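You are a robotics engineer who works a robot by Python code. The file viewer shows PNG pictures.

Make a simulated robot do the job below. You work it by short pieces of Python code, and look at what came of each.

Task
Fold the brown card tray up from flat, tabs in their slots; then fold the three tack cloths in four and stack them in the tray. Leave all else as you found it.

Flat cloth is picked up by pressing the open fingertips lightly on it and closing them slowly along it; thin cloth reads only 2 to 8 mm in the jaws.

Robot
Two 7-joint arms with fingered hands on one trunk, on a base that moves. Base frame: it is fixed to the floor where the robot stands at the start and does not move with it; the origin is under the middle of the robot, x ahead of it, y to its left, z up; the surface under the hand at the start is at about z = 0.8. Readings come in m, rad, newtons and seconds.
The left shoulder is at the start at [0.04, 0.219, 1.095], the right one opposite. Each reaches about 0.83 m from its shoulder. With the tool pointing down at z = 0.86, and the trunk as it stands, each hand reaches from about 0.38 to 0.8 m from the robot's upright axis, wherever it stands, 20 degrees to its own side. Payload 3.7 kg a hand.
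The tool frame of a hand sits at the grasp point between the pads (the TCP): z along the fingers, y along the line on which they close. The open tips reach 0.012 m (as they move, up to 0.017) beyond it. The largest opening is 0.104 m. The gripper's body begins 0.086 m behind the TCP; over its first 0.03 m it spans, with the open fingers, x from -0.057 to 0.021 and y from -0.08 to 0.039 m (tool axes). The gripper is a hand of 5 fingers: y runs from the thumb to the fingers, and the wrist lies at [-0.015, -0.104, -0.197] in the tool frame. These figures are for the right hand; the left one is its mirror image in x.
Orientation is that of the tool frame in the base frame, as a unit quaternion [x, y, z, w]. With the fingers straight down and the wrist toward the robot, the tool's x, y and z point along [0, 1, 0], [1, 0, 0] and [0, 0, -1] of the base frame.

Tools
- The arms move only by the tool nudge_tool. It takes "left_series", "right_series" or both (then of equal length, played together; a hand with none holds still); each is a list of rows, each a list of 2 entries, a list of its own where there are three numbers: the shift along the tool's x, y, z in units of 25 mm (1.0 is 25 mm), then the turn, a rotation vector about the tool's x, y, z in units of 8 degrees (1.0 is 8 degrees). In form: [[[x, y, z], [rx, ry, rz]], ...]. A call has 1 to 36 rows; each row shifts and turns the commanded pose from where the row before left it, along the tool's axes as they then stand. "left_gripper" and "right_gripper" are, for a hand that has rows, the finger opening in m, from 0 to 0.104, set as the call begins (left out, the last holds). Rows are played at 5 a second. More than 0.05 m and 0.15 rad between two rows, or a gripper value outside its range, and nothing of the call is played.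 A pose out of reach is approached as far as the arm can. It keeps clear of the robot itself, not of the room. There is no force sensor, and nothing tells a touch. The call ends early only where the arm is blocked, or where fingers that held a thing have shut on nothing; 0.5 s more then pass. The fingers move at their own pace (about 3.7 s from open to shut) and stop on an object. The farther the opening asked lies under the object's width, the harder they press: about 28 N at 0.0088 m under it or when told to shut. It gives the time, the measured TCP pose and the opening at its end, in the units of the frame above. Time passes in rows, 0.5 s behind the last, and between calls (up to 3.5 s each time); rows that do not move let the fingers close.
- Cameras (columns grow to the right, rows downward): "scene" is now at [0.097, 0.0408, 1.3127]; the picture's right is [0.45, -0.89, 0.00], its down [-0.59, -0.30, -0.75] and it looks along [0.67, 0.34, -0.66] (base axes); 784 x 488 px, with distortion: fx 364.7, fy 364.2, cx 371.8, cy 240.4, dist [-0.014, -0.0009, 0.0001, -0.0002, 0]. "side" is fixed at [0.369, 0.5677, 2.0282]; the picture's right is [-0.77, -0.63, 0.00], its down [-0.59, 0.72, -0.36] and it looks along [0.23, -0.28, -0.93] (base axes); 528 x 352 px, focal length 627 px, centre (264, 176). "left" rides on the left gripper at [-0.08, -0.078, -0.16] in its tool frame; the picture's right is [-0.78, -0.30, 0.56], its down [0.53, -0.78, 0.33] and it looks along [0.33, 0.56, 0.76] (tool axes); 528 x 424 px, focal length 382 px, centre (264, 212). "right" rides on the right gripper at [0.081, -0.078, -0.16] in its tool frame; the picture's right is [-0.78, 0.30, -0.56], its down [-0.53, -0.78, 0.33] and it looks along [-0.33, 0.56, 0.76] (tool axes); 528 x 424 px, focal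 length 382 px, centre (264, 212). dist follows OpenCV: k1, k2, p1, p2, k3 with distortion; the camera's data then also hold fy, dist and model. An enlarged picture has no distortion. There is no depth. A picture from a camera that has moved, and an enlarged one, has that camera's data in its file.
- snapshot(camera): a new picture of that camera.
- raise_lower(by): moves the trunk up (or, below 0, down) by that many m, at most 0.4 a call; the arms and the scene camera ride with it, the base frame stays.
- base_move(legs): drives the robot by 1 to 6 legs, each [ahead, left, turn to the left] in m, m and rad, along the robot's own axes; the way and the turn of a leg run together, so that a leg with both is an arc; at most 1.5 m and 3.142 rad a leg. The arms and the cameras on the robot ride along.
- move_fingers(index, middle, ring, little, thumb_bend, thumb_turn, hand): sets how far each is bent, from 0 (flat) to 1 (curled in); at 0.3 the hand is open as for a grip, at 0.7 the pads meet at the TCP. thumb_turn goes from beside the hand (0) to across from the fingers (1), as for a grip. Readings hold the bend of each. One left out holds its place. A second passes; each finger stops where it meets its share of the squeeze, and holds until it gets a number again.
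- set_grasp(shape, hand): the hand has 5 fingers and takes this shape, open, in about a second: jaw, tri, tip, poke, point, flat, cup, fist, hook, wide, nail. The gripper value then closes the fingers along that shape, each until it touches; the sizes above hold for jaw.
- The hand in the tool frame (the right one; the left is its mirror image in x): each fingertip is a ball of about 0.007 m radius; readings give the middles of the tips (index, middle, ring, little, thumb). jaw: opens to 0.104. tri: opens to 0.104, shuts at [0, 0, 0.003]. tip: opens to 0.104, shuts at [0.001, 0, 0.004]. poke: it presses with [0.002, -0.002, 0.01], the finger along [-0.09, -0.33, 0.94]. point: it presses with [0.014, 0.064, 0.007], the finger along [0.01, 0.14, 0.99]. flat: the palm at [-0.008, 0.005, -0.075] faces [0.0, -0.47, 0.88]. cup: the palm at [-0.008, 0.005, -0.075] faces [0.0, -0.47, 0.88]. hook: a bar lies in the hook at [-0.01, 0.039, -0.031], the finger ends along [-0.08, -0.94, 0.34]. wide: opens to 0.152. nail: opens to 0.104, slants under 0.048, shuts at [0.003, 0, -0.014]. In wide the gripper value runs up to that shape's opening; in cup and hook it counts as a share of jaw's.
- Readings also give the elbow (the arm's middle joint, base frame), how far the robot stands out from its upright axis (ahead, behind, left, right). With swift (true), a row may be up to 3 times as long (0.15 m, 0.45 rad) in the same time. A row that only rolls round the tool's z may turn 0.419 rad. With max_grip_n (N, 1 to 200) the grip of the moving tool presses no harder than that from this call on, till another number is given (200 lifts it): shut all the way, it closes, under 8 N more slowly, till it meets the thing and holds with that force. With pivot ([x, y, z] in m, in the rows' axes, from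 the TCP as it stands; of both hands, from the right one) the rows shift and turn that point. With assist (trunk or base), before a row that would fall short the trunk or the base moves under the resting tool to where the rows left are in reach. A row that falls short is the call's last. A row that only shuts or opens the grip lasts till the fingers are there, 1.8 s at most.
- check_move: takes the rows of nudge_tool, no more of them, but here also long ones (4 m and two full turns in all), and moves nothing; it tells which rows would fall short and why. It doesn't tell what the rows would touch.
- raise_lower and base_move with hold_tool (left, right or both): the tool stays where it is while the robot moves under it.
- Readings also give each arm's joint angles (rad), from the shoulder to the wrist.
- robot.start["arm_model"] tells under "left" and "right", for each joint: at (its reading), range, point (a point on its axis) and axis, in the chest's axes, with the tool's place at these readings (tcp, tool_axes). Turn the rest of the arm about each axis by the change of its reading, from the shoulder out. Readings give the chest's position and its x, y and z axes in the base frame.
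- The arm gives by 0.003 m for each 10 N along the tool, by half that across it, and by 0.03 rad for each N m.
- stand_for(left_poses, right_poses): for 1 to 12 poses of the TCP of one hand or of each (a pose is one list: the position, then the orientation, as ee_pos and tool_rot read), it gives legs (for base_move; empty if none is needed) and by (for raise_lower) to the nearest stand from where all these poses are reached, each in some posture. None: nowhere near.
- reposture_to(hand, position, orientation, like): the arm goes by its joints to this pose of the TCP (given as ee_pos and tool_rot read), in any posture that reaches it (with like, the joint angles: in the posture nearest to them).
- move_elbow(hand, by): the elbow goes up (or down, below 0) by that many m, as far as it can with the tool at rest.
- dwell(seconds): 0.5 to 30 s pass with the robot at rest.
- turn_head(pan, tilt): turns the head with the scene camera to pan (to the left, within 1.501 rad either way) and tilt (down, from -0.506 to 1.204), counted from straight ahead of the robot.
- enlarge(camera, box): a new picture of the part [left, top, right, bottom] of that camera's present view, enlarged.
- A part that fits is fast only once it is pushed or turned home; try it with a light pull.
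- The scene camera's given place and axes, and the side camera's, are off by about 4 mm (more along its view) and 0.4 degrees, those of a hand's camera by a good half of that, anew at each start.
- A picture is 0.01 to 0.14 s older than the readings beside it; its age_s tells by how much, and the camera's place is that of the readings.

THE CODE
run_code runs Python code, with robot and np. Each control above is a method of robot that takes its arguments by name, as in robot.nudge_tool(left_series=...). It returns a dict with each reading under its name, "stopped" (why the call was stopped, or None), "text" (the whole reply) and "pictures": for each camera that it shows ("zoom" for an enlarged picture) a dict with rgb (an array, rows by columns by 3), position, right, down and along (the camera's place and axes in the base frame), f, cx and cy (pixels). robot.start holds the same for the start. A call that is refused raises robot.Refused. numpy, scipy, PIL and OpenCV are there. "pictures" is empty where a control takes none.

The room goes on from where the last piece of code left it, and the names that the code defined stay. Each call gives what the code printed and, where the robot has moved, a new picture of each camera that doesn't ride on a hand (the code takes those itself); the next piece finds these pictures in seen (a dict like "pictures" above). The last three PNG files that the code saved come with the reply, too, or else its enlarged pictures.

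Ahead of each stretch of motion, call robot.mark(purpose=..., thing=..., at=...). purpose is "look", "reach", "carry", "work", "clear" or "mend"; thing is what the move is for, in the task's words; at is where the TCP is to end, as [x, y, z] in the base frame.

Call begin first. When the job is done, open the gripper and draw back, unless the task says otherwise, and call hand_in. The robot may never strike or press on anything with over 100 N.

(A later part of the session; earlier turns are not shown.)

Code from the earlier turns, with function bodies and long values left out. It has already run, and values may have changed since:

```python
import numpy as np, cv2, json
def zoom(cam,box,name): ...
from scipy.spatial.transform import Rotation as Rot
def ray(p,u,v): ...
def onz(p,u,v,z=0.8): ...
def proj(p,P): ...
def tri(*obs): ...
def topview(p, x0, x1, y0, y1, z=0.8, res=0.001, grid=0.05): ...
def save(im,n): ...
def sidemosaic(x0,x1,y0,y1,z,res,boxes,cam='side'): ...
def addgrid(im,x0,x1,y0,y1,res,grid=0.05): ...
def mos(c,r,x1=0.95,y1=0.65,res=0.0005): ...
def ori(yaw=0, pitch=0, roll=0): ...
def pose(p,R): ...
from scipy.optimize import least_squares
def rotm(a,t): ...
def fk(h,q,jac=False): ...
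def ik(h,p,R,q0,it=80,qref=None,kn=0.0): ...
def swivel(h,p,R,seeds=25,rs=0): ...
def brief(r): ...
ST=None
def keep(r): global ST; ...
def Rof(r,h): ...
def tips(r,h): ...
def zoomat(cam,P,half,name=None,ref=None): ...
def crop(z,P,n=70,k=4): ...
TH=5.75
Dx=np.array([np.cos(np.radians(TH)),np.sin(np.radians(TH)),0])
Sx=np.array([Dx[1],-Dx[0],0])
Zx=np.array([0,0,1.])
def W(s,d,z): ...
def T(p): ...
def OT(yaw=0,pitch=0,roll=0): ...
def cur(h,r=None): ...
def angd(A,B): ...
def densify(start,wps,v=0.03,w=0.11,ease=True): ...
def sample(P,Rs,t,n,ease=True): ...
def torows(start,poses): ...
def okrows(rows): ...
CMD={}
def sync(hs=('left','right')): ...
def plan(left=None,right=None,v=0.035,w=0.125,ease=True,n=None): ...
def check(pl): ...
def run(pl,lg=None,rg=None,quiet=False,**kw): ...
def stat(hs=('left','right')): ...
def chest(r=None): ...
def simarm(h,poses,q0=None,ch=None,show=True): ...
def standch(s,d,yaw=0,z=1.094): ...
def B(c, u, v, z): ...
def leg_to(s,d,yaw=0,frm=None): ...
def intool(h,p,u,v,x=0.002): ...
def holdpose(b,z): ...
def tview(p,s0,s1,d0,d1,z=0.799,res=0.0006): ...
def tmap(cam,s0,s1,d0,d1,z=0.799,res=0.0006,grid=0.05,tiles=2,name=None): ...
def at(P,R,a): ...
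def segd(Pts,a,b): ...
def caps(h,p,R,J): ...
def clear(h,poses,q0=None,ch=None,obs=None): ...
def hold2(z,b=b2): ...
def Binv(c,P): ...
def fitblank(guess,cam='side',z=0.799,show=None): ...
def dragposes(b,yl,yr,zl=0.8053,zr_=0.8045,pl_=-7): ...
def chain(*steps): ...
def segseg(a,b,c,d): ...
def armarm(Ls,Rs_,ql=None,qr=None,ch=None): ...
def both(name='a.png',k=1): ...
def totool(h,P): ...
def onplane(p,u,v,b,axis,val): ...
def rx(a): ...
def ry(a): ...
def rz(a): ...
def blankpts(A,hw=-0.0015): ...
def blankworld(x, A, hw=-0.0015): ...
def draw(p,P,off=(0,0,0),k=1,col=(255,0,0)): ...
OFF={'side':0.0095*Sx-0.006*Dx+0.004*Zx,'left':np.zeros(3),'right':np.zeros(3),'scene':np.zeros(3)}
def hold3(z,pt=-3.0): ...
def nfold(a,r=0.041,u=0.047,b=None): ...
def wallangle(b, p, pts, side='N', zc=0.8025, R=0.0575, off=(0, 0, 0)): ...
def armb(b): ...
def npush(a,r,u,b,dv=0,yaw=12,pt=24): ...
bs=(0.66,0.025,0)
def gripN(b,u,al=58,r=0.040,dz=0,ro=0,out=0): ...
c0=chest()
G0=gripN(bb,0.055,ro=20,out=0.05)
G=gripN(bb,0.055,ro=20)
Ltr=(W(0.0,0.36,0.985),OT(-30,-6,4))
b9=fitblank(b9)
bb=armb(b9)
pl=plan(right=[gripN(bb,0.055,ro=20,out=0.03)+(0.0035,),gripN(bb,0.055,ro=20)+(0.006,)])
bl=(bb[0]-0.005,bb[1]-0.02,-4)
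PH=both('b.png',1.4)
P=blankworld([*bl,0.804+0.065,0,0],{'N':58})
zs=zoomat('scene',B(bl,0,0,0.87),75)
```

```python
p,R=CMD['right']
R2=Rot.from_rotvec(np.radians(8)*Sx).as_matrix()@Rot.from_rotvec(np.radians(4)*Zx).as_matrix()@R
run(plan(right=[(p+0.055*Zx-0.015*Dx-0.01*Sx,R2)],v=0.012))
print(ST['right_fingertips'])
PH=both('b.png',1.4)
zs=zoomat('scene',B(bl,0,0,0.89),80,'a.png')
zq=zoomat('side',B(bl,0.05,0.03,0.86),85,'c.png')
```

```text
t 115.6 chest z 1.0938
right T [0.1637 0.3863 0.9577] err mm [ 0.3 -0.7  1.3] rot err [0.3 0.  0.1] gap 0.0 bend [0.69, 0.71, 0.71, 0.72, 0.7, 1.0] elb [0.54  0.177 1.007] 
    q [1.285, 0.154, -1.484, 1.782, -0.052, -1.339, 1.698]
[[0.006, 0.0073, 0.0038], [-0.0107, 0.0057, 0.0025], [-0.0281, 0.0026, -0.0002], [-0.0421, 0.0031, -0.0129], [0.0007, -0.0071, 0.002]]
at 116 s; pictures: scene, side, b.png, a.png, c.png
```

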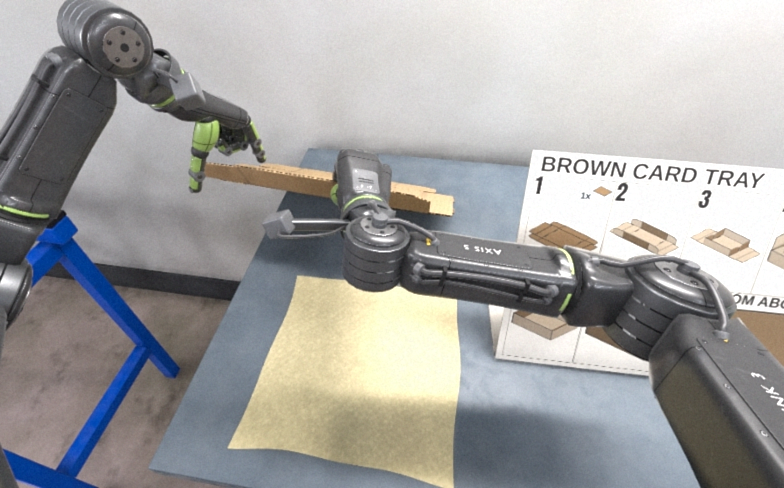

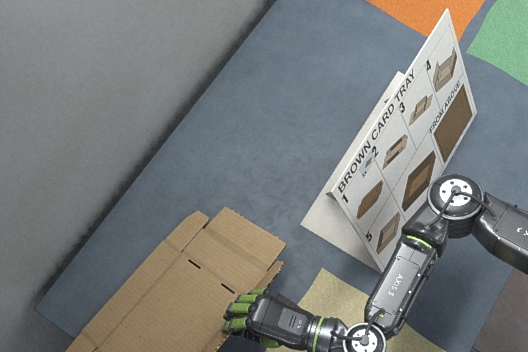

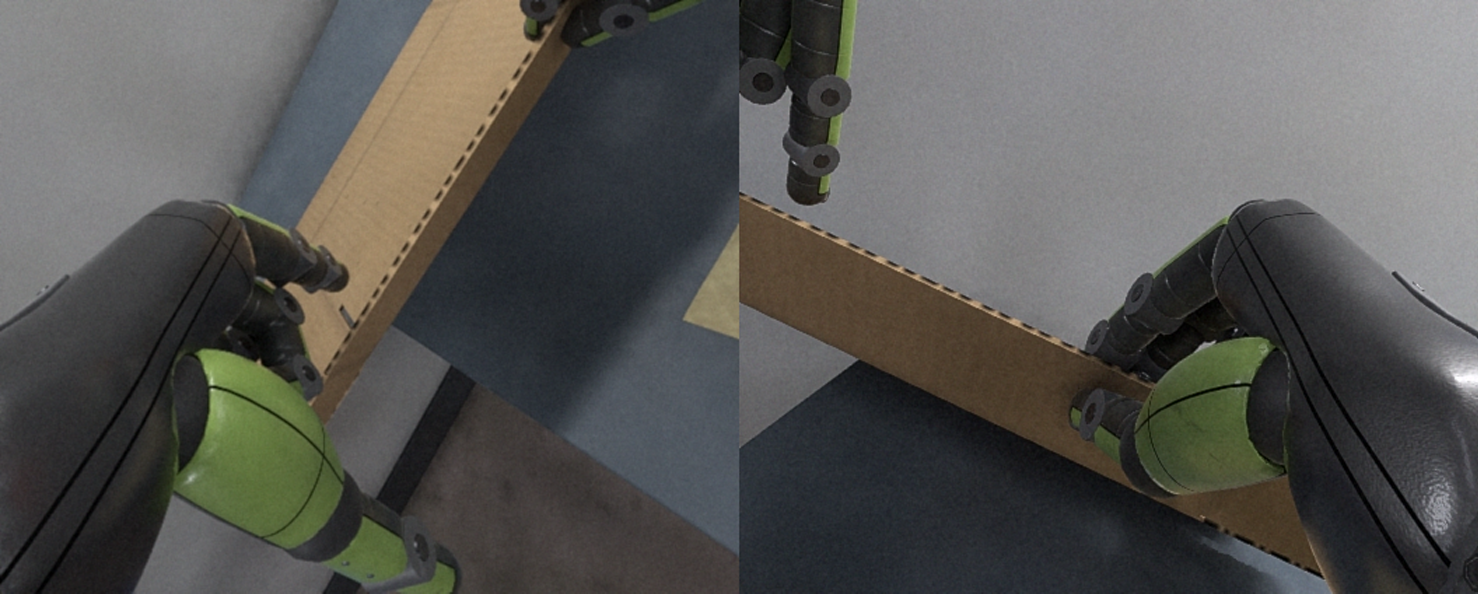

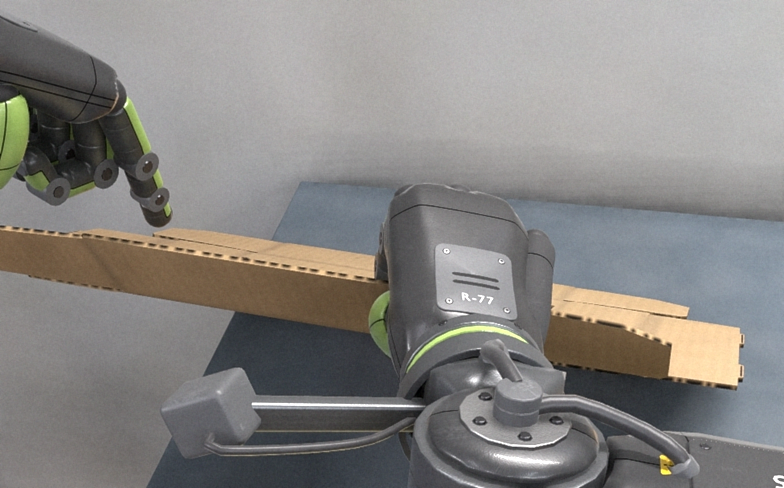

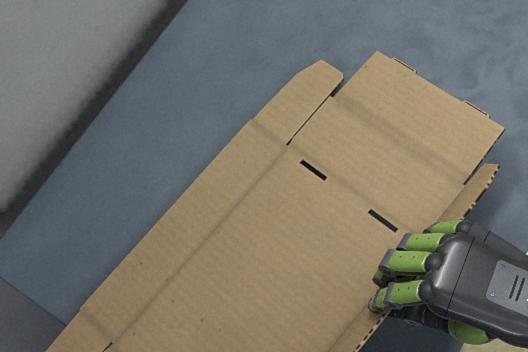

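```python
def fitmodel(obs,x0,A0,free,fixx=(),lines=(),verbose=True,prior=None):
    """obs: (pic,cam,name,u,v); lines: (pic,cam,nameA,nameB,u,v)"""
    fi=[i for i in range(6) if i not in fixx]
    def un(y):
        x=np.array(x0,float);x[fi]=y[:len(fi)];A=dict(A0);A.update(zip(free,y[len(fi):]));return x,A
    def f(y):
        x,A=un(y);P=blankworld(x,A);r=[]
        for p,c,n,u,v in obs:
            o,d=ray(p,u,v);q=P[n]-OFF[c]-o;r+=list(q-d*(q@d))
        for p,c,a,b,u,v in lines:
            o,d=ray(p,u,v);nn=np.cross(d,P[b]-P[a]);r.append((P[a]-OFF[c]-o)@nn/np.linalg.norm(nn))
        if prior: r+=prior(x,A,P)
        return np.array(r)*1e3
    y0=np.r_[np.array(x0,float)[fi],[A0.get(k,0) for k in free]]
    s=least_squares(f,y0,x_scale=[[.001,.001,.5,.001,.5,.5][i] for i in fi]+[1]*len(free));x,A=un(s.x)
    if verbose: print('pose',x,{k:round(float(v),1) for k,v in A.items()},'max res mm %.1f'%np.abs(s.fun).max())
    return x,A
k=1.4
obs=[(zq,'side',n,u,v) for n,u,v in [('scFR',313,170),('scNR',383,220),('cFR',287,145),('wFR',253,119),('e2FR',322,59),('iFR',378,51),('iNR',503,126),('wFL',80,311)]]
obs+=[(PH['left'],'left','scNL',347/k,316/k)] if False else []
lines=[(PH['right'],'right','wNL','wNR',(u-739)/k,v/k) for u,v in [(760,202),(1060,341)]]+[(PH['right'],'right','cNL','cNR',(u-739)/k,v/k) for u,v in [(760,310),(1100,465)]]+[(PH['left'],'left','wNL','wNR',u/k,v/k) for u,v in [(520,64),(340,355)]]
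x,A=fitmodel(obs,[0.12,0.48,-4,0.88,-25,0],{'N':50},['N','F','R1'],lines=lines)
P=blankworld(x,A);print({n:T(P[n]).round(3) for n in ('wFL','wFR','e1FR','iFR','iNR','e2NR','iNL','wNL','e1NL','cNL','cNR')})
save(np.hstack([draw(PH[c],P,k=1.4) for c in ('left','right')]),'b.png');save(draw(zs,P,k=1.2),'a.png');save(draw(zq,P,OFF['side'],k=1.5),'c.png')
```

```text
pose [  0.1182   0.4884  -5.4041   0.8798 -27.787   -0.191 ] {'N': 37.7, 'F': 1.2, 'R1': -0.1} max res mm 1.9
{'wFL': array([0.013, 0.632, 0.811]), 'wFR': array([0.249, 0.61 , 0.811]), 'e1FR': array([0.313, 0.601, 0.813]), 'iFR': array([0.365, 0.542, 0.84 ]), 'iNR': array([0.35 , 0.39 , 0.921]), 'e2NR': array([0.315, 0.372, 0.958]), 'iNL': array([-0.128,  0.435,  0.919]), 'wNL': array([-0.01 ,  0.395,  0.974]), 'e1NL': array([-0.074,  0.402,  0.97 ]), 'cNL': array([-0.007,  0.418,  0.923]), 'cNR': array([0.228, 0.396, 0.923])}
at 116 s; pictures: b.png, a.png, c.png
```

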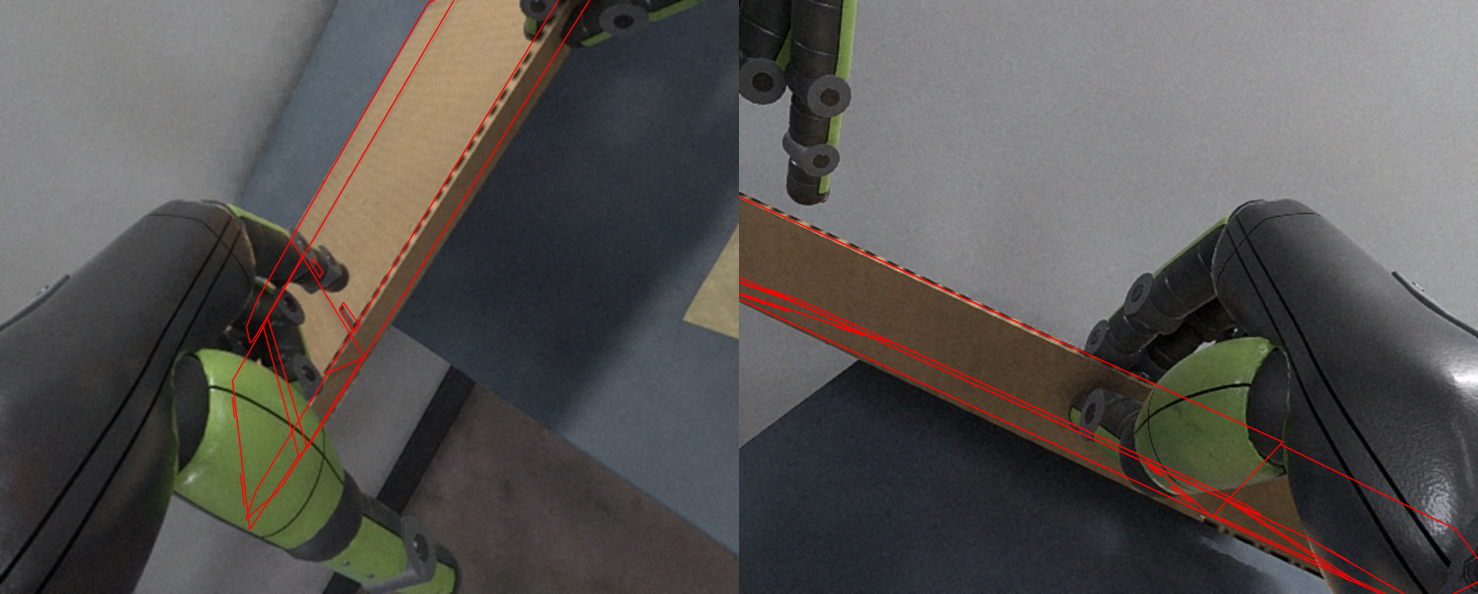

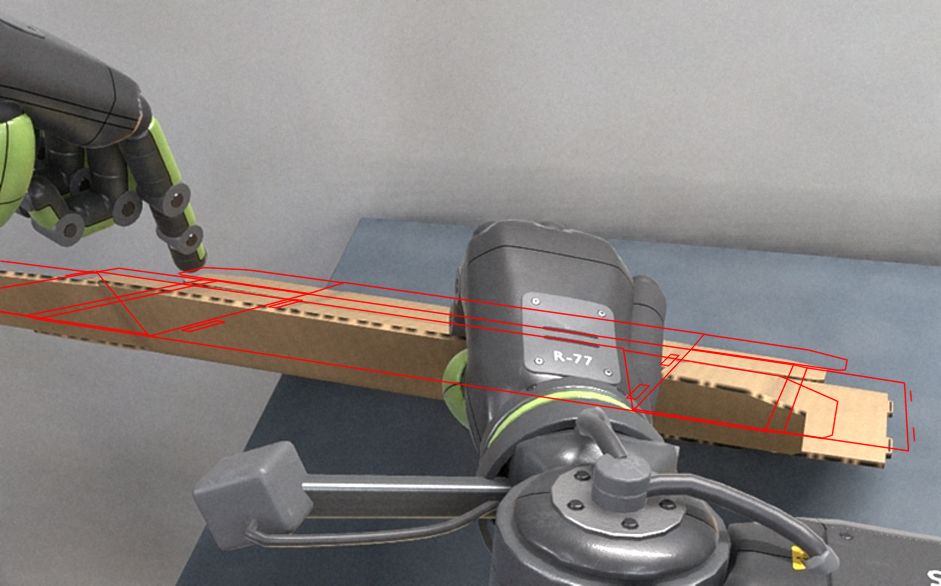

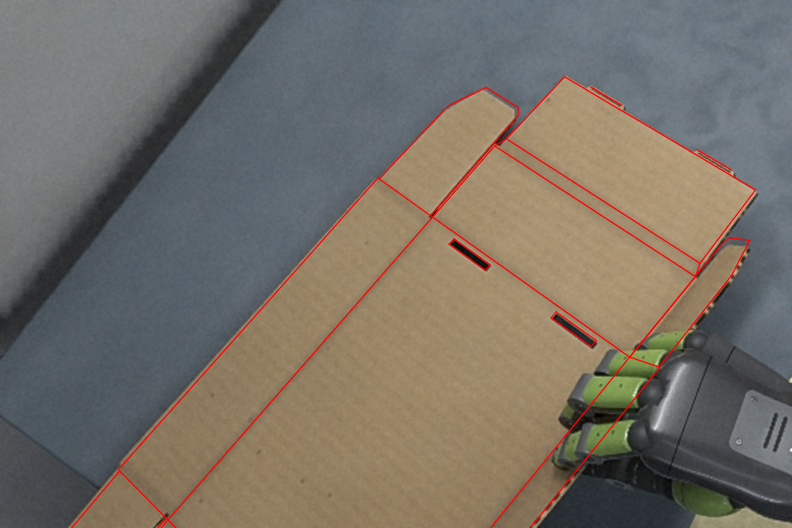

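```python
robot.mark(purpose='carry',thing='brown card tray',at=list(gripN(bs,0.055,ro=20)[0]))
keep(robot.raise_lower(by=0.06));sync();stat()
p,R=CMD['right']
R2=Rot.from_rotvec(np.radians(4)*Zx).as_matrix()@R
pl=plan(right=[(p+0.006*Zx-0.03*Dx-0.003*Sx,R,0.012),(p+0.012*Zx-0.15*Dx-0.004*Sx,R2)],left=[(CMD['left'][0]+0.05*Zx,CMD['left'][1],0.02),(W(0.03,0.36,1.12),OT(-22,-6,0))],v=0.025)
clear('right',pl['right']);simarm('right',pl['right'][-1:]);armarm(pl['left'],pl['right']);simarm('left',pl['left'][-1:])
zq=zoomat('side',W(0.17,0.5,0.93),100,'c.png')
obs=None
```

```text
t 116.9 chest z 1.1545
left T [0.0004 0.3605 1.0457] err mm [0. 0. 0.] rot err [0. 0. 0.] gap 0.0986 bend [0.3, 0.93, 0.95, 0.96, 0.34, 0.97] elb [-0.157  0.082  1.079] 
    q [1.141, 0.843, -0.579, 1.682, 1.196, -1.696, 0.019]
right T [0.1632 0.387  1.0172] err mm [0. 0. 0.] rot err [0. 0. 0.] gap 0.0 bend [0.69, 0.71, 0.71, 0.72, 0.7, 1.0] elb [0.539 0.177 1.067] 
    q [1.283, 0.152, -1.485, 1.78, -0.054, -1.337, 1.698]
right board clearance {'upper': 0.102, 'fore': 0.117, 'wrist': 0.179, 'palm': 0.169, 'fing': 0.176, 'cam': 0.242} lowest elbow 1.05 max err 0.0000 limit margin 0.24
right 0 err 0.0001 q [ 1.24  0.07 -1.55  2.2  -0.12 -1.77  1.69] elb [0.51 0.18 1.05] wr [0.26 0.05 1.1 ] reach 0.312
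arm-arm [(('upper', 'cam'), (0.094, 8)), (('cam', 'cam'), (0.105, 0)), (('fing', 'fing'), (0.105, 1)), (('palm', 'fing'), (0.126, 0))]
left 0 err 0.0000 q [ 1.35  0.73 -0.59  1.6   1.19 -1.86  0.22] elb [-0.13  0.12  1.12] wr [-0.02  0.29  1.33] reach 0.454
at 117 s; pictures: scene, side, c.png
```

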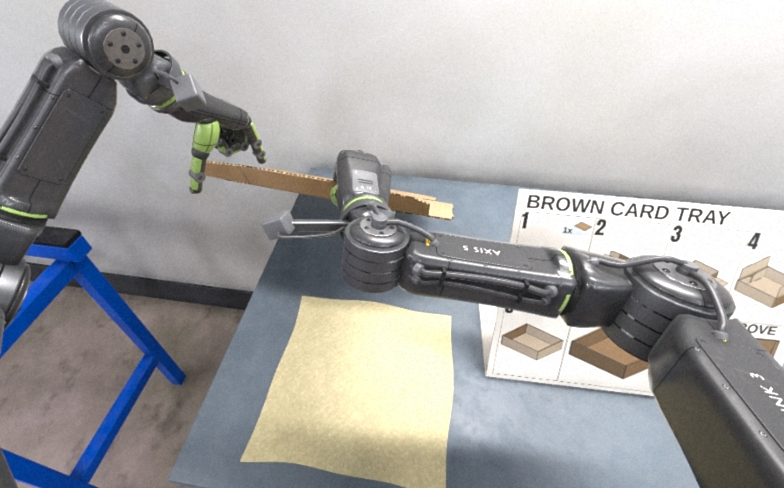

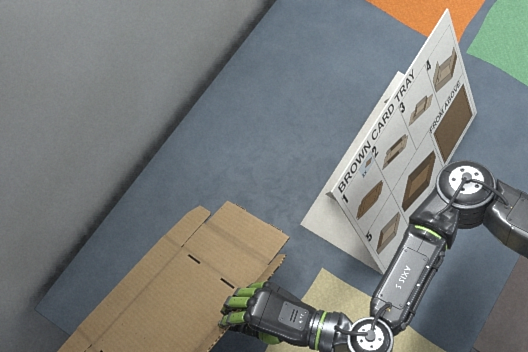

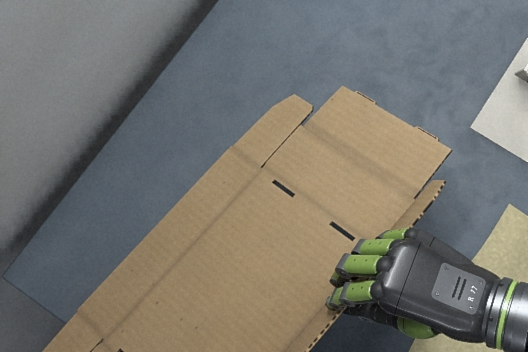

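```python
run(pl)
x0,y0,th0=ST['robot x, y, heading'];t0=T(np.array([x0,y0,0]));print(t0,np.degrees(th0))
l1=leg_to(0.29,-0.43,0);f1=(*W(0.29,-0.43,0)[:2],np.radians(TH));l2=leg_to(0.70,-0.47,0,f1);print(l1,l2)
keep(robot.base_move(legs=[l1]));brief(ST);sync()
print(T(np.r_[ST['robot x, y, heading'][:2],0]),T(cur('right')[0]))
zq=zoomat('side',W(0.3,0.1,0.9),100,'c.png')
```

```text
t 119.1 chest z 1.1547
left T [0.0299 0.3597 1.1205] err mm [-0.1 -0.3  0.5] rot err [ 0.3 -0.2  0.2] gap 0.0986 bend [0.3, 0.93, 0.95, 0.96, 0.34, 0.97] elb [-0.142  0.11   1.134] 
    q [1.414, 0.784, -0.717, 1.606, 1.262, -1.796, 0.257]
right T [0.1597 0.2367 1.0297] err mm [ 0.5 -0.3  0.5] rot err [-0.3 -0.3 -0.4] gap 0.0 bend [0.7, 0.71, 0.71, 0.72, 0.7, 1.0] elb [0.515 0.174 1.053] 
    q [1.243, 0.073, -1.557, 2.21, -0.12, -1.784, 1.689]
[ 0.2899 -0.1656  0.    ] 5.385803274229739
[-0.2644241094002003, -0.0009705225340406734, 0.00635643198967395] [-0.040000000000000015, -0.4099999999999999, 0.0]
t 121.6 stopped None base [-0.3073, 0.2819, 0.103] chest [-0.3028, 0.2823, 1.1546] out [0.59, 0.35, 0.52, 0.28]
left [0.1902, 0.5948, 1.1208] [0.796, 0.603, -0.03, -0.043] gap 0.0986 nail bend [0.3, 0.93, 0.95, 0.96, 0.34, 0.97] 
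   q [1.414, 0.78, -0.716, 1.6, 1.262, -1.796, 0.255] elb [-0.0768, 0.739, 1.1338]
right [0.0815, 0.4531, 1.03] [0.549, 0.747, 0.363, 0.093] gap 0.0 jaw bend [0.7, 0.71, 0.71, 0.72, 0.7, 1.0] 
   q [1.243, 0.073, -1.555, 2.208, -0.119, -1.782, 1.689] elb [0.057, 0.094, 1.053]
[ 0.2888 -0.4356  0.    ] [ 0.1574 -0.0316  1.03  ]
at 122 s; pictures: scene, side, c.png
```

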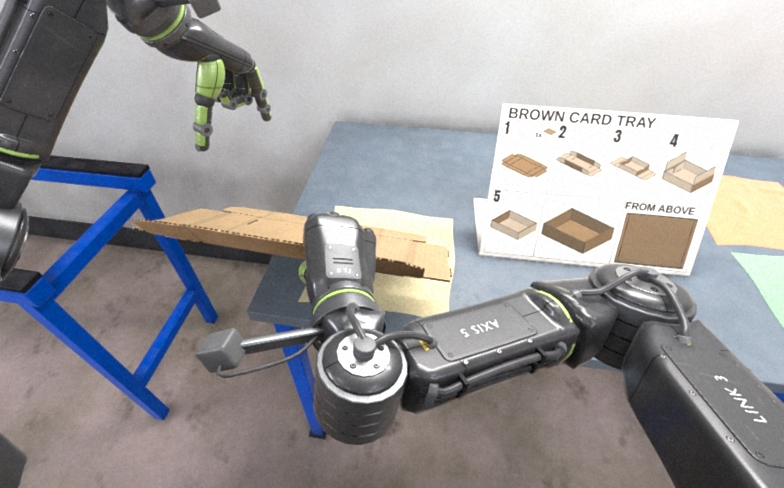

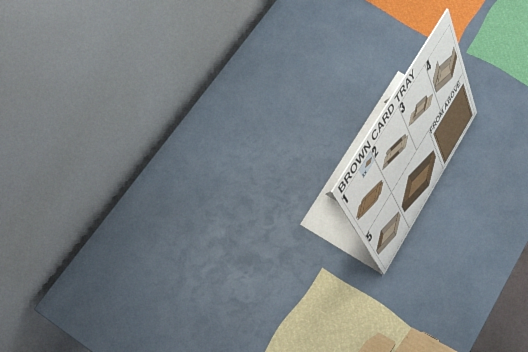

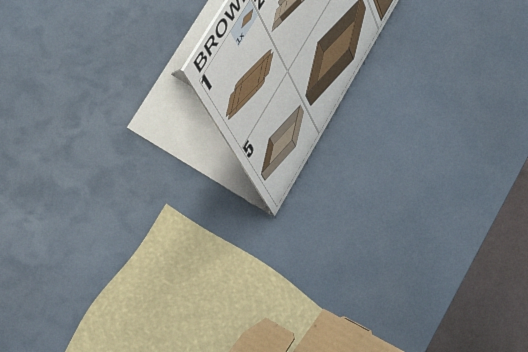

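```python
keep(robot.base_move(legs=[leg_to(0.70,-0.47,0)]));sync()
keep(robot.turn_head(pan=0.05,tilt=0.88))
print(T(np.r_[ST['robot x, y, heading'][:2],0]),np.degrees(ST['robot x, y, heading'][2]),T(cur('right')[0]))
PH=both('b.png',1.4)
zq=zoomat('side',W(0.55,0.1,0.88),110,'c.png')
zs=zoomat('scene',W(0.55,0.05,0.93),110,'a.png')
```

```text
[ 0.7012 -0.4694  0.    ] 5.443099053742821 [ 0.5712 -0.0657  1.0298]
at 126 s; pictures: scene, side, b.png, c.png, a.png
```

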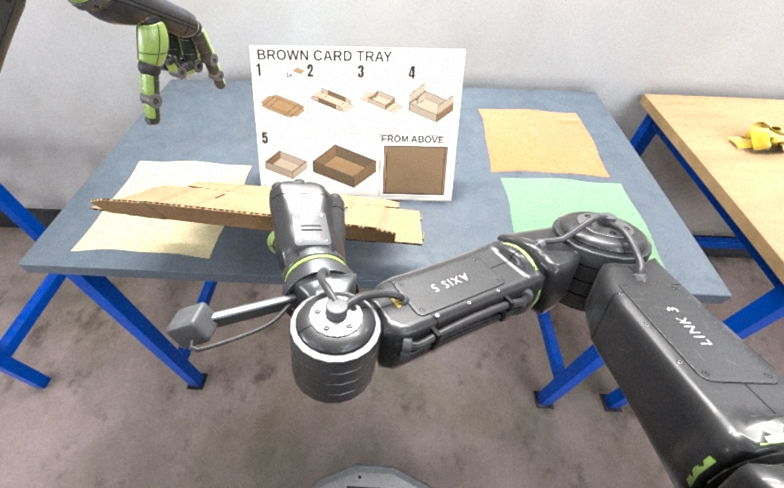

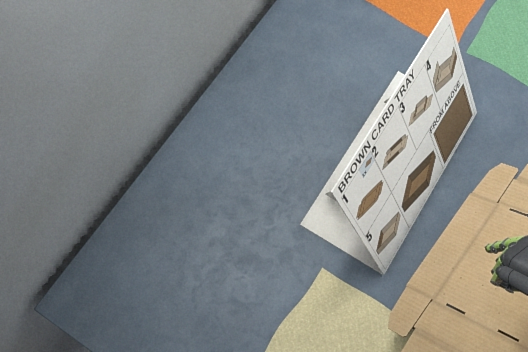

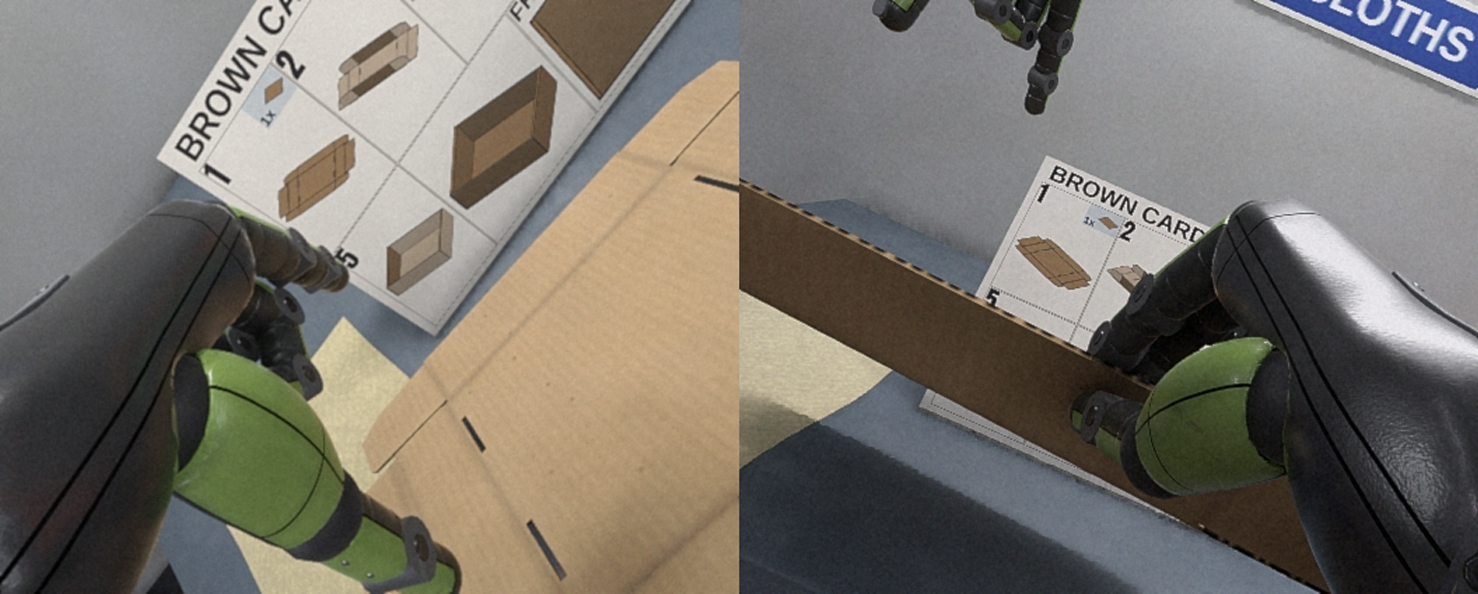

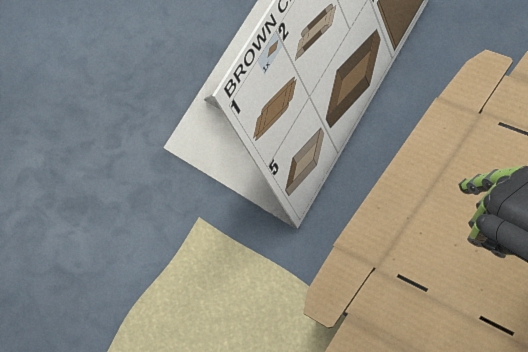

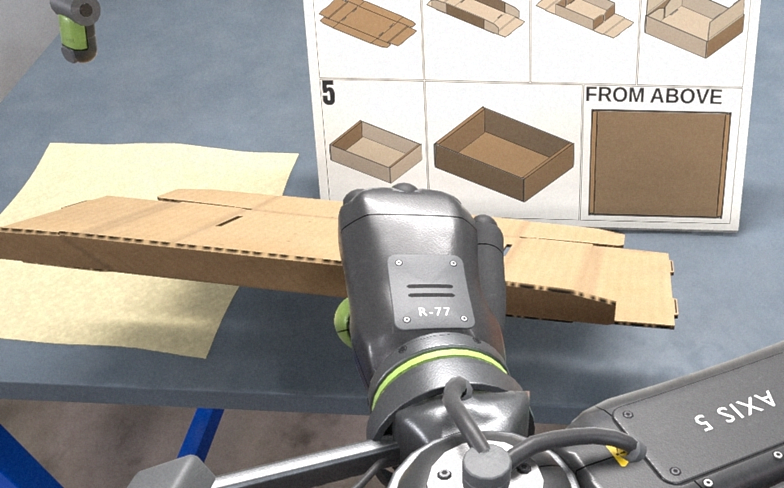

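```python
k=1.4;L_=PH['left']
obs=[(L_,'left',n,u/k,v/k) for n,u,v in [('scFL',473.5,434),('scNL',546,549),('cFL',446,402),('cFR',671,165),('wFR',621,154),('e2FL',363,443)]]
lines=[(PH['right'],'right','wNL','wNR',(u-739)/k,v/k) for u,v in [(760,189),(1060,339)]]
x,A=fitmodel(obs,[0.52,0.04,-1,0.95,-28,0],{'N':38},['N'],lines=lines)
P=blankworld(x,A);print({n:T(P[n]).round(3) for n in ('wFL','wFR','iFR','iNR','iNL','wNL','cNL','cNR')})
obs2=[(zq,'side',n,u,v) for n,u,v in [('scFL',413,283),('scNL',496,325),('cFL',374,268),('cFR',480,112),('wFR',438,95),('wFL',335,244)]]
print('side says');fitmodel(obs2,x,A,[],fixx=(3,4,5))
print('board foot by left cam',[T(onz(L_,u/k,v/k,0.802)) for u,v in [(436,337),(690,4)]],'by right',T(onz(PH['right'],(921-739)/k,407/k,0.802)))
print('table edge by right',[T(onz(PH['right'],(u-739)/k,v/k,0.801)) for u,v in [(800,412),(1150,580)]])
Ps=robot.snapshot(camera='scene')['pictures']['scene']
print('scene: table corners',[T(onz(Ps,u,v,0.8)) for u,v in [(19,266),(729,294),(596,92),(170,80)]],'board',[T(onz(Ps,u,v,0.8)) for u,v in [(453,200),(382,198)]])
zoom('right',[330,0,528,100],'a.png')
tmap('scene',-0.05,1.45,-0.1,0.8,z=0.8,res=0.0012,grid=0.1,name='b.png');
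```

```text
pose [  0.5151   0.0329  -5.6781   0.9348 -28.3941   0.2434] {'N': 82.6} max res mm 1.9
{'wFL': array([0.41 , 0.176, 0.864]), 'wFR': array([0.646, 0.152, 0.863]), 'iFR': array([0.762, 0.084, 0.893]), 'iNR': array([ 0.747, -0.067,  0.975]), 'iNL': array([ 0.268, -0.018,  0.977]), 'wNL': array([ 0.392, -0.015,  1.031]), 'cNL': array([ 0.389, -0.036,  0.979]), 'cNR': array([ 0.625, -0.06 ,  0.978])}
side says
pose [  0.5285   0.0256  -4.058    0.9348 -28.3941   0.2434] {'N': 82.6} max res mm 2.6
board foot by left cam [array([0.4266, 0.212 , 0.802 ]), array([0.8128, 0.2137, 0.802 ])] by right [0.4315 0.2181 0.802 ]
table edge by right [array([0.3566, 0.1416, 0.801 ]), array([0.6851, 0.1306, 0.801 ])]
scene: table corners [array([ 0.0072, -0.0032,  0.8   ]), array([1.3245, 0.0007, 0.8   ]), array([1.3275, 0.7133, 0.8   ]), array([0.0064, 0.7182, 0.8   ])] board [array([0.8472, 0.2175, 0.8   ]), array([0.6913, 0.2158, 0.8   ])]
at 126 s; pictures: a.png, b.png
```

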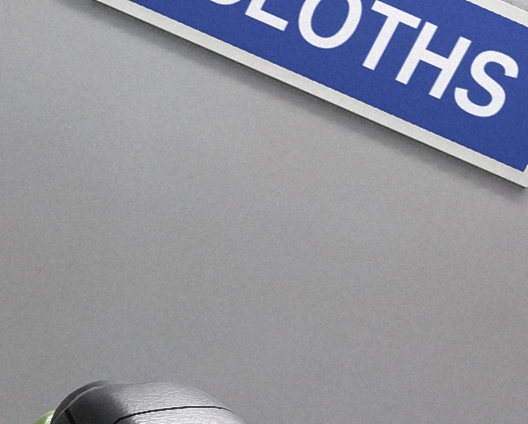

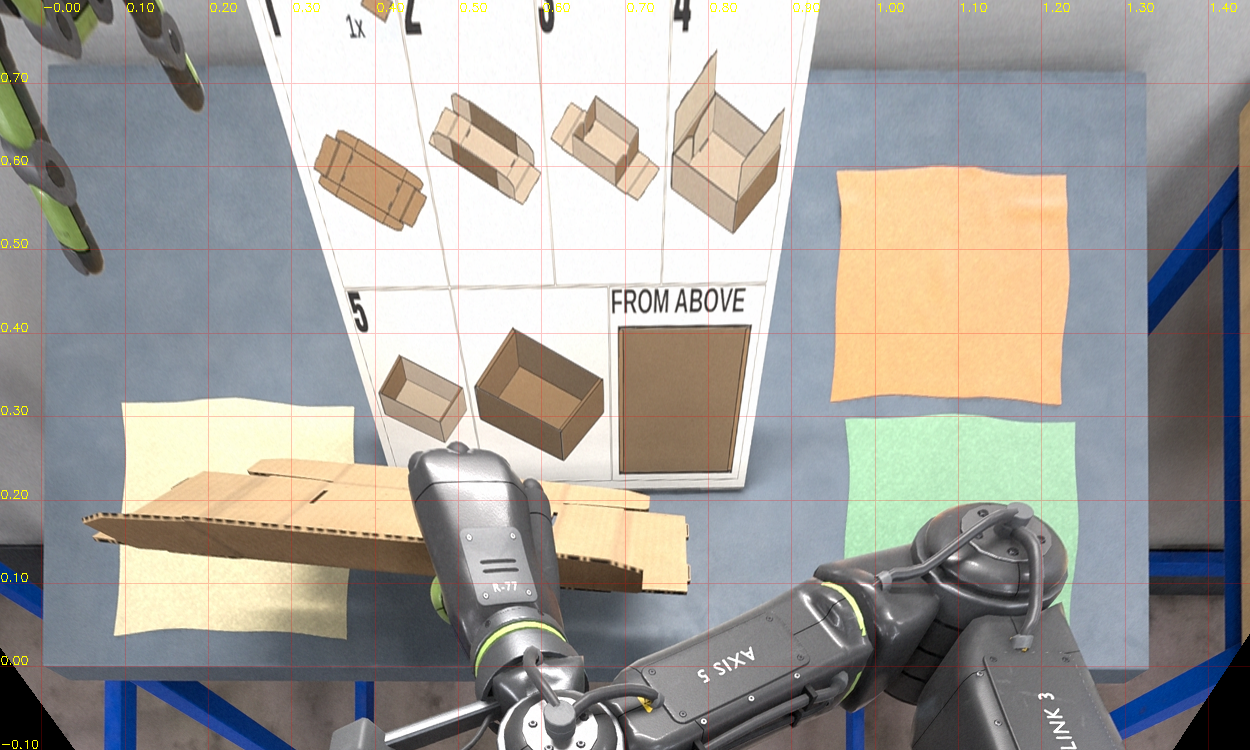

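```python
p,R=CMD['right']
bs=(0.665,0.022,0)
def gs(dz,yaw=5,dd=0,ds=0): 
    q=gripN((bs[0]+ds,bs[1]+dd,yaw),0.06,ro=20,dz=dz);return (gripN((bs[0]+ds,bs[1]+dd,0),0.06,ro=20,dz=dz)[0],q[1])
Rm=Rot.from_rotvec(np.radians(4)*Zx).as_matrix()@R
pl=plan(right=[(W(0.70,-0.088,1.0),Rm,0.025),(W(0.725,-0.092,0.955),Rm,0.02),gs(0.012)+(0.016,)])
clear('right',pl['right']);simarm('right',pl['right'])
robot.mark(purpose='carry',thing='brown card tray',at=list(gs(0)[0]))
run(pl)
PH=both('b.png',1.4)
tmap('scene',0.3,1.02,-0.16,0.28,z=0.805,res=0.0007,name='a.png')
tmap('side',0.3,1.02,-0.16,0.28,z=0.801,res=0.0007,name='c.png');
```

```text
right board clearance {'upper': 0.374, 'fore': 0.389, 'wrist': 0.408, 'palm': 0.313, 'fing': 0.256, 'cam': 0.47} lowest elbow 1.00 max err 0.0458 limit margin 0.02
right 0 err 0.0000 q [ 1.24  0.11 -1.56  2.24 -0.12 -1.78  1.69] elb [ 0.94 -0.13  1.05] wr [ 0.68 -0.26  1.1 ] reach 0.302
right 3 err 0.0006 q [ 1.22  0.41 -1.61  2.49 -0.16 -1.69  1.71] elb [ 1.03 -0.15  1.05] wr [ 0.77 -0.27  1.09] reach 0.233
right 7 err 0.0381 q [ 1.12  0.72 -1.77  2.49 -0.41 -1.46  1.79] elb [ 1.12 -0.2   1.04] wr [ 0.83 -0.26  1.03] reach 0.233
right 11 err 0.0000 q [ 1.    0.71 -1.85  2.44 -0.52 -1.4   1.88] elb [ 1.11 -0.22  1.01] wr [ 0.83 -0.27  0.98] reach 0.250
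right 15 err 0.0000 q [ 0.94  0.68 -1.88  2.32 -0.54 -1.36  1.95] elb [ 1.11 -0.22  1.  ] wr [ 0.82 -0.27  0.95] reach 0.281
t 127.3 chest z 1.155
right T [ 0.6695 -0.082   1.0135] err mm [-55.5   9.7 165.1] rot err [ 1.4 -8.2  1.6] gap 0.0 bend [0.7, 0.71, 0.71, 0.72, 0.7, 1.0] elb [ 1.041 -0.153  1.051] 
    q [1.211, 0.445, -1.62, 2.512, -0.187, -1.674, 1.712]
at 127 s; pictures: scene, side, b.png, a.png, c.png
```

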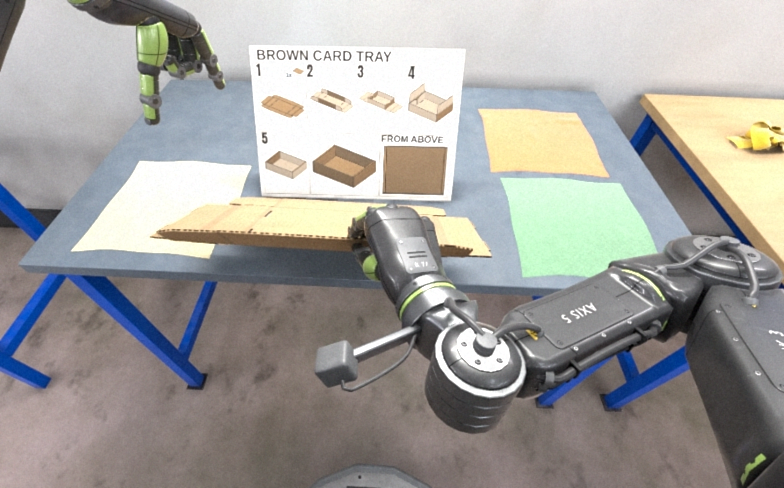

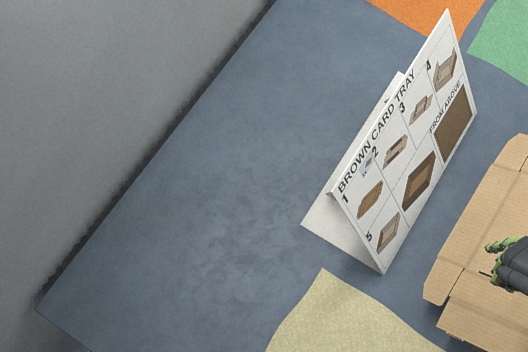

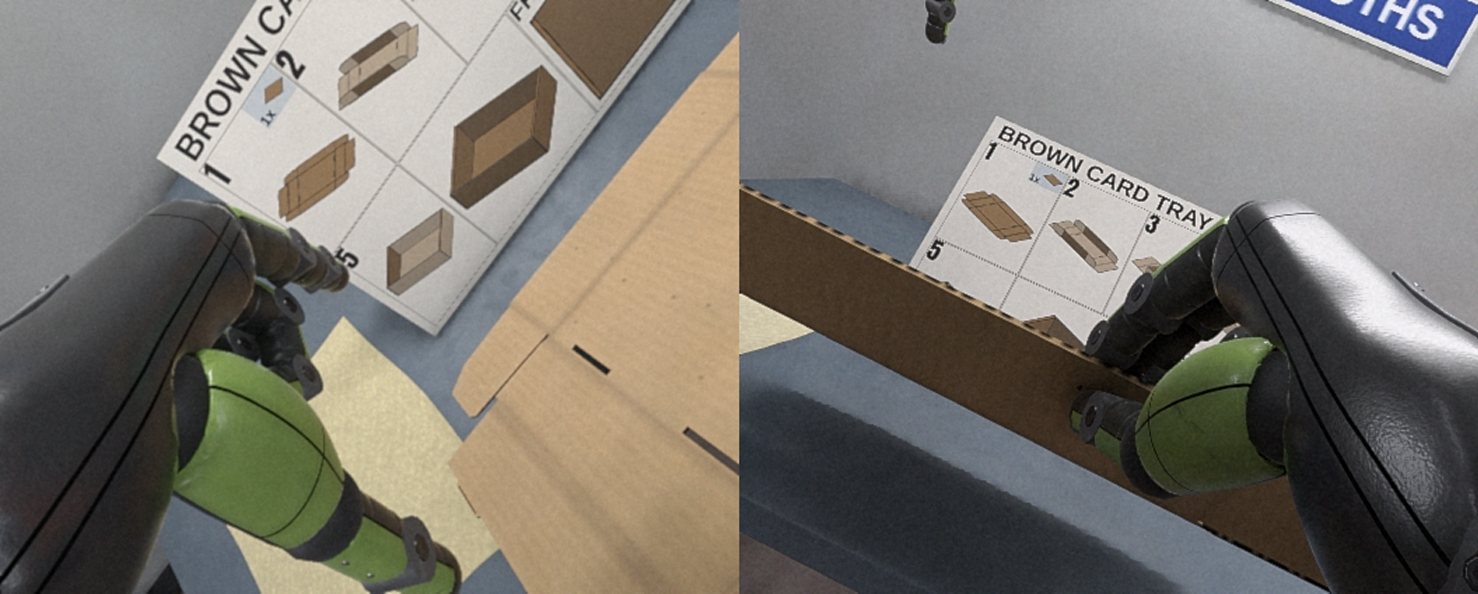

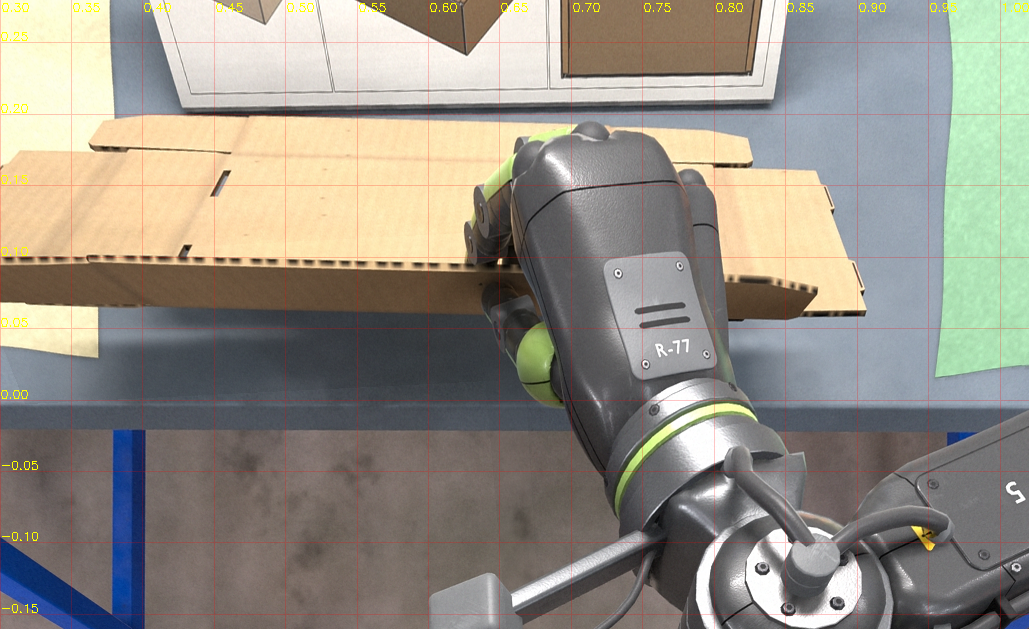

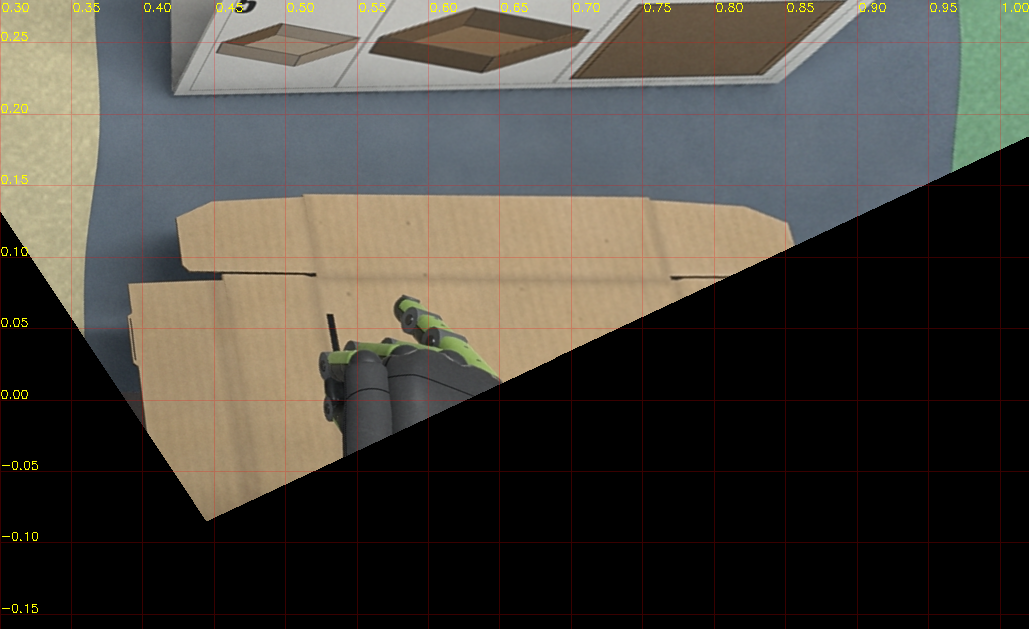

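```python
print(ST['text'][:300])
sync()
def go(pl,lg=None,rg=None,force=False,quiet=False,**kw):
    n=len(next(iter(pl.values())));k=max(1,int(np.ceil(n/36)));idx=list(range(n-1,-1,-k))[::-1]
    c=robot.check_move(**{h+'_series':torows(CMD[h],[pl[h][i] for i in idx]) for h in pl})
    if 'every row is in reach' not in c['text'] and not force: raise RuntimeError(c['text'].split('\n')[0])
    r=run(pl,lg,rg,quiet,**kw)
    for h in pl:
        if np.linalg.norm(cur(h)[0]-CMD[h][0])>0.022: print('FELL SHORT',h,r['text'][:400]);sync([h])
    return r
p,R=CMD['right']
pl=plan(right=[(W(0.672,-0.083,0.965),R,0.018),(W(0.70,-0.088,0.90),Rot.from_rotvec(np.radians(-4)*Sx).as_matrix()@R,0.018),gs(0.012,yaw=6,ds=-0.003)+(0.014,)])
simarm('right',pl['right'])
go(pl)
PH=both('b.png',1.4)
tmap('scene',0.3,1.02,-0.16,0.28,z=0.805,res=0.0007,name='a.png')
tmap('side',0.3,1.02,-0.16,0.28,z=0.801,res=0.0007,name='c.png');
```

```text
t: 127.3
left_ee_pos: [0.1983, 0.1798, 1.1204]
left_tool_rot: [0.798, 0.601, -0.031, -0.043]
left_finger_gap: 0.0986
left_shape: nail
left_bend: [0.3, 0.93, 0.95, 0.96, 0.34, 0.97]
left_fingertips: [[-0.0003, 0.0584, 0.0023], [0.0092, -0.0042, -0.0468], [0.0252, -0.007, -0.0553], [0.0369, -0.0082, -
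right 0 err 0.0023 q [ 1.2   0.44 -1.64  2.49 -0.21 -1.67  1.72] elb [ 1.04 -0.15  1.05] wr [ 0.77 -0.27  1.08] reach 0.233
right 2 err 0.0000 q [ 1.13  0.47 -1.73  2.45 -0.34 -1.61  1.76] elb [ 1.05 -0.16  1.03] wr [ 0.77 -0.27  1.04] reach 0.244
right 5 err 0.0000 q [ 1.06  0.56 -1.82  2.41 -0.45 -1.51  1.85] elb [ 1.07 -0.19  1.01] wr [ 0.79 -0.27  1.  ] reach 0.258
right 8 err 0.0000 q [ 1.    0.64 -1.89  2.36 -0.52 -1.41  1.92] elb [ 1.1  -0.21  1.01] wr [ 0.81 -0.27  0.97] reach 0.271
right 11 err 0.0000 q [ 0.98  0.67 -1.91  2.32 -0.54 -1.36  1.97] elb [ 1.11 -0.22  1.  ] wr [ 0.82 -0.27  0.95] reach 0.282
t 130.0 chest z 1.1552
right T [ 0.7221 -0.0928  0.8483] err mm [ 0.1 -1.1 -0.1] rot err [0.3 0.4 0.2] gap 0.0 bend [0.71, 0.71, 0.71, 0.73, 0.7, 1.0] elb [ 1.108 -0.221  1.004] 
    q [0.965, 0.686, -1.901, 2.321, -0.538, -1.344, 1.967]
at 130 s; pictures: scene, side, b.png, a.png, c.png
```

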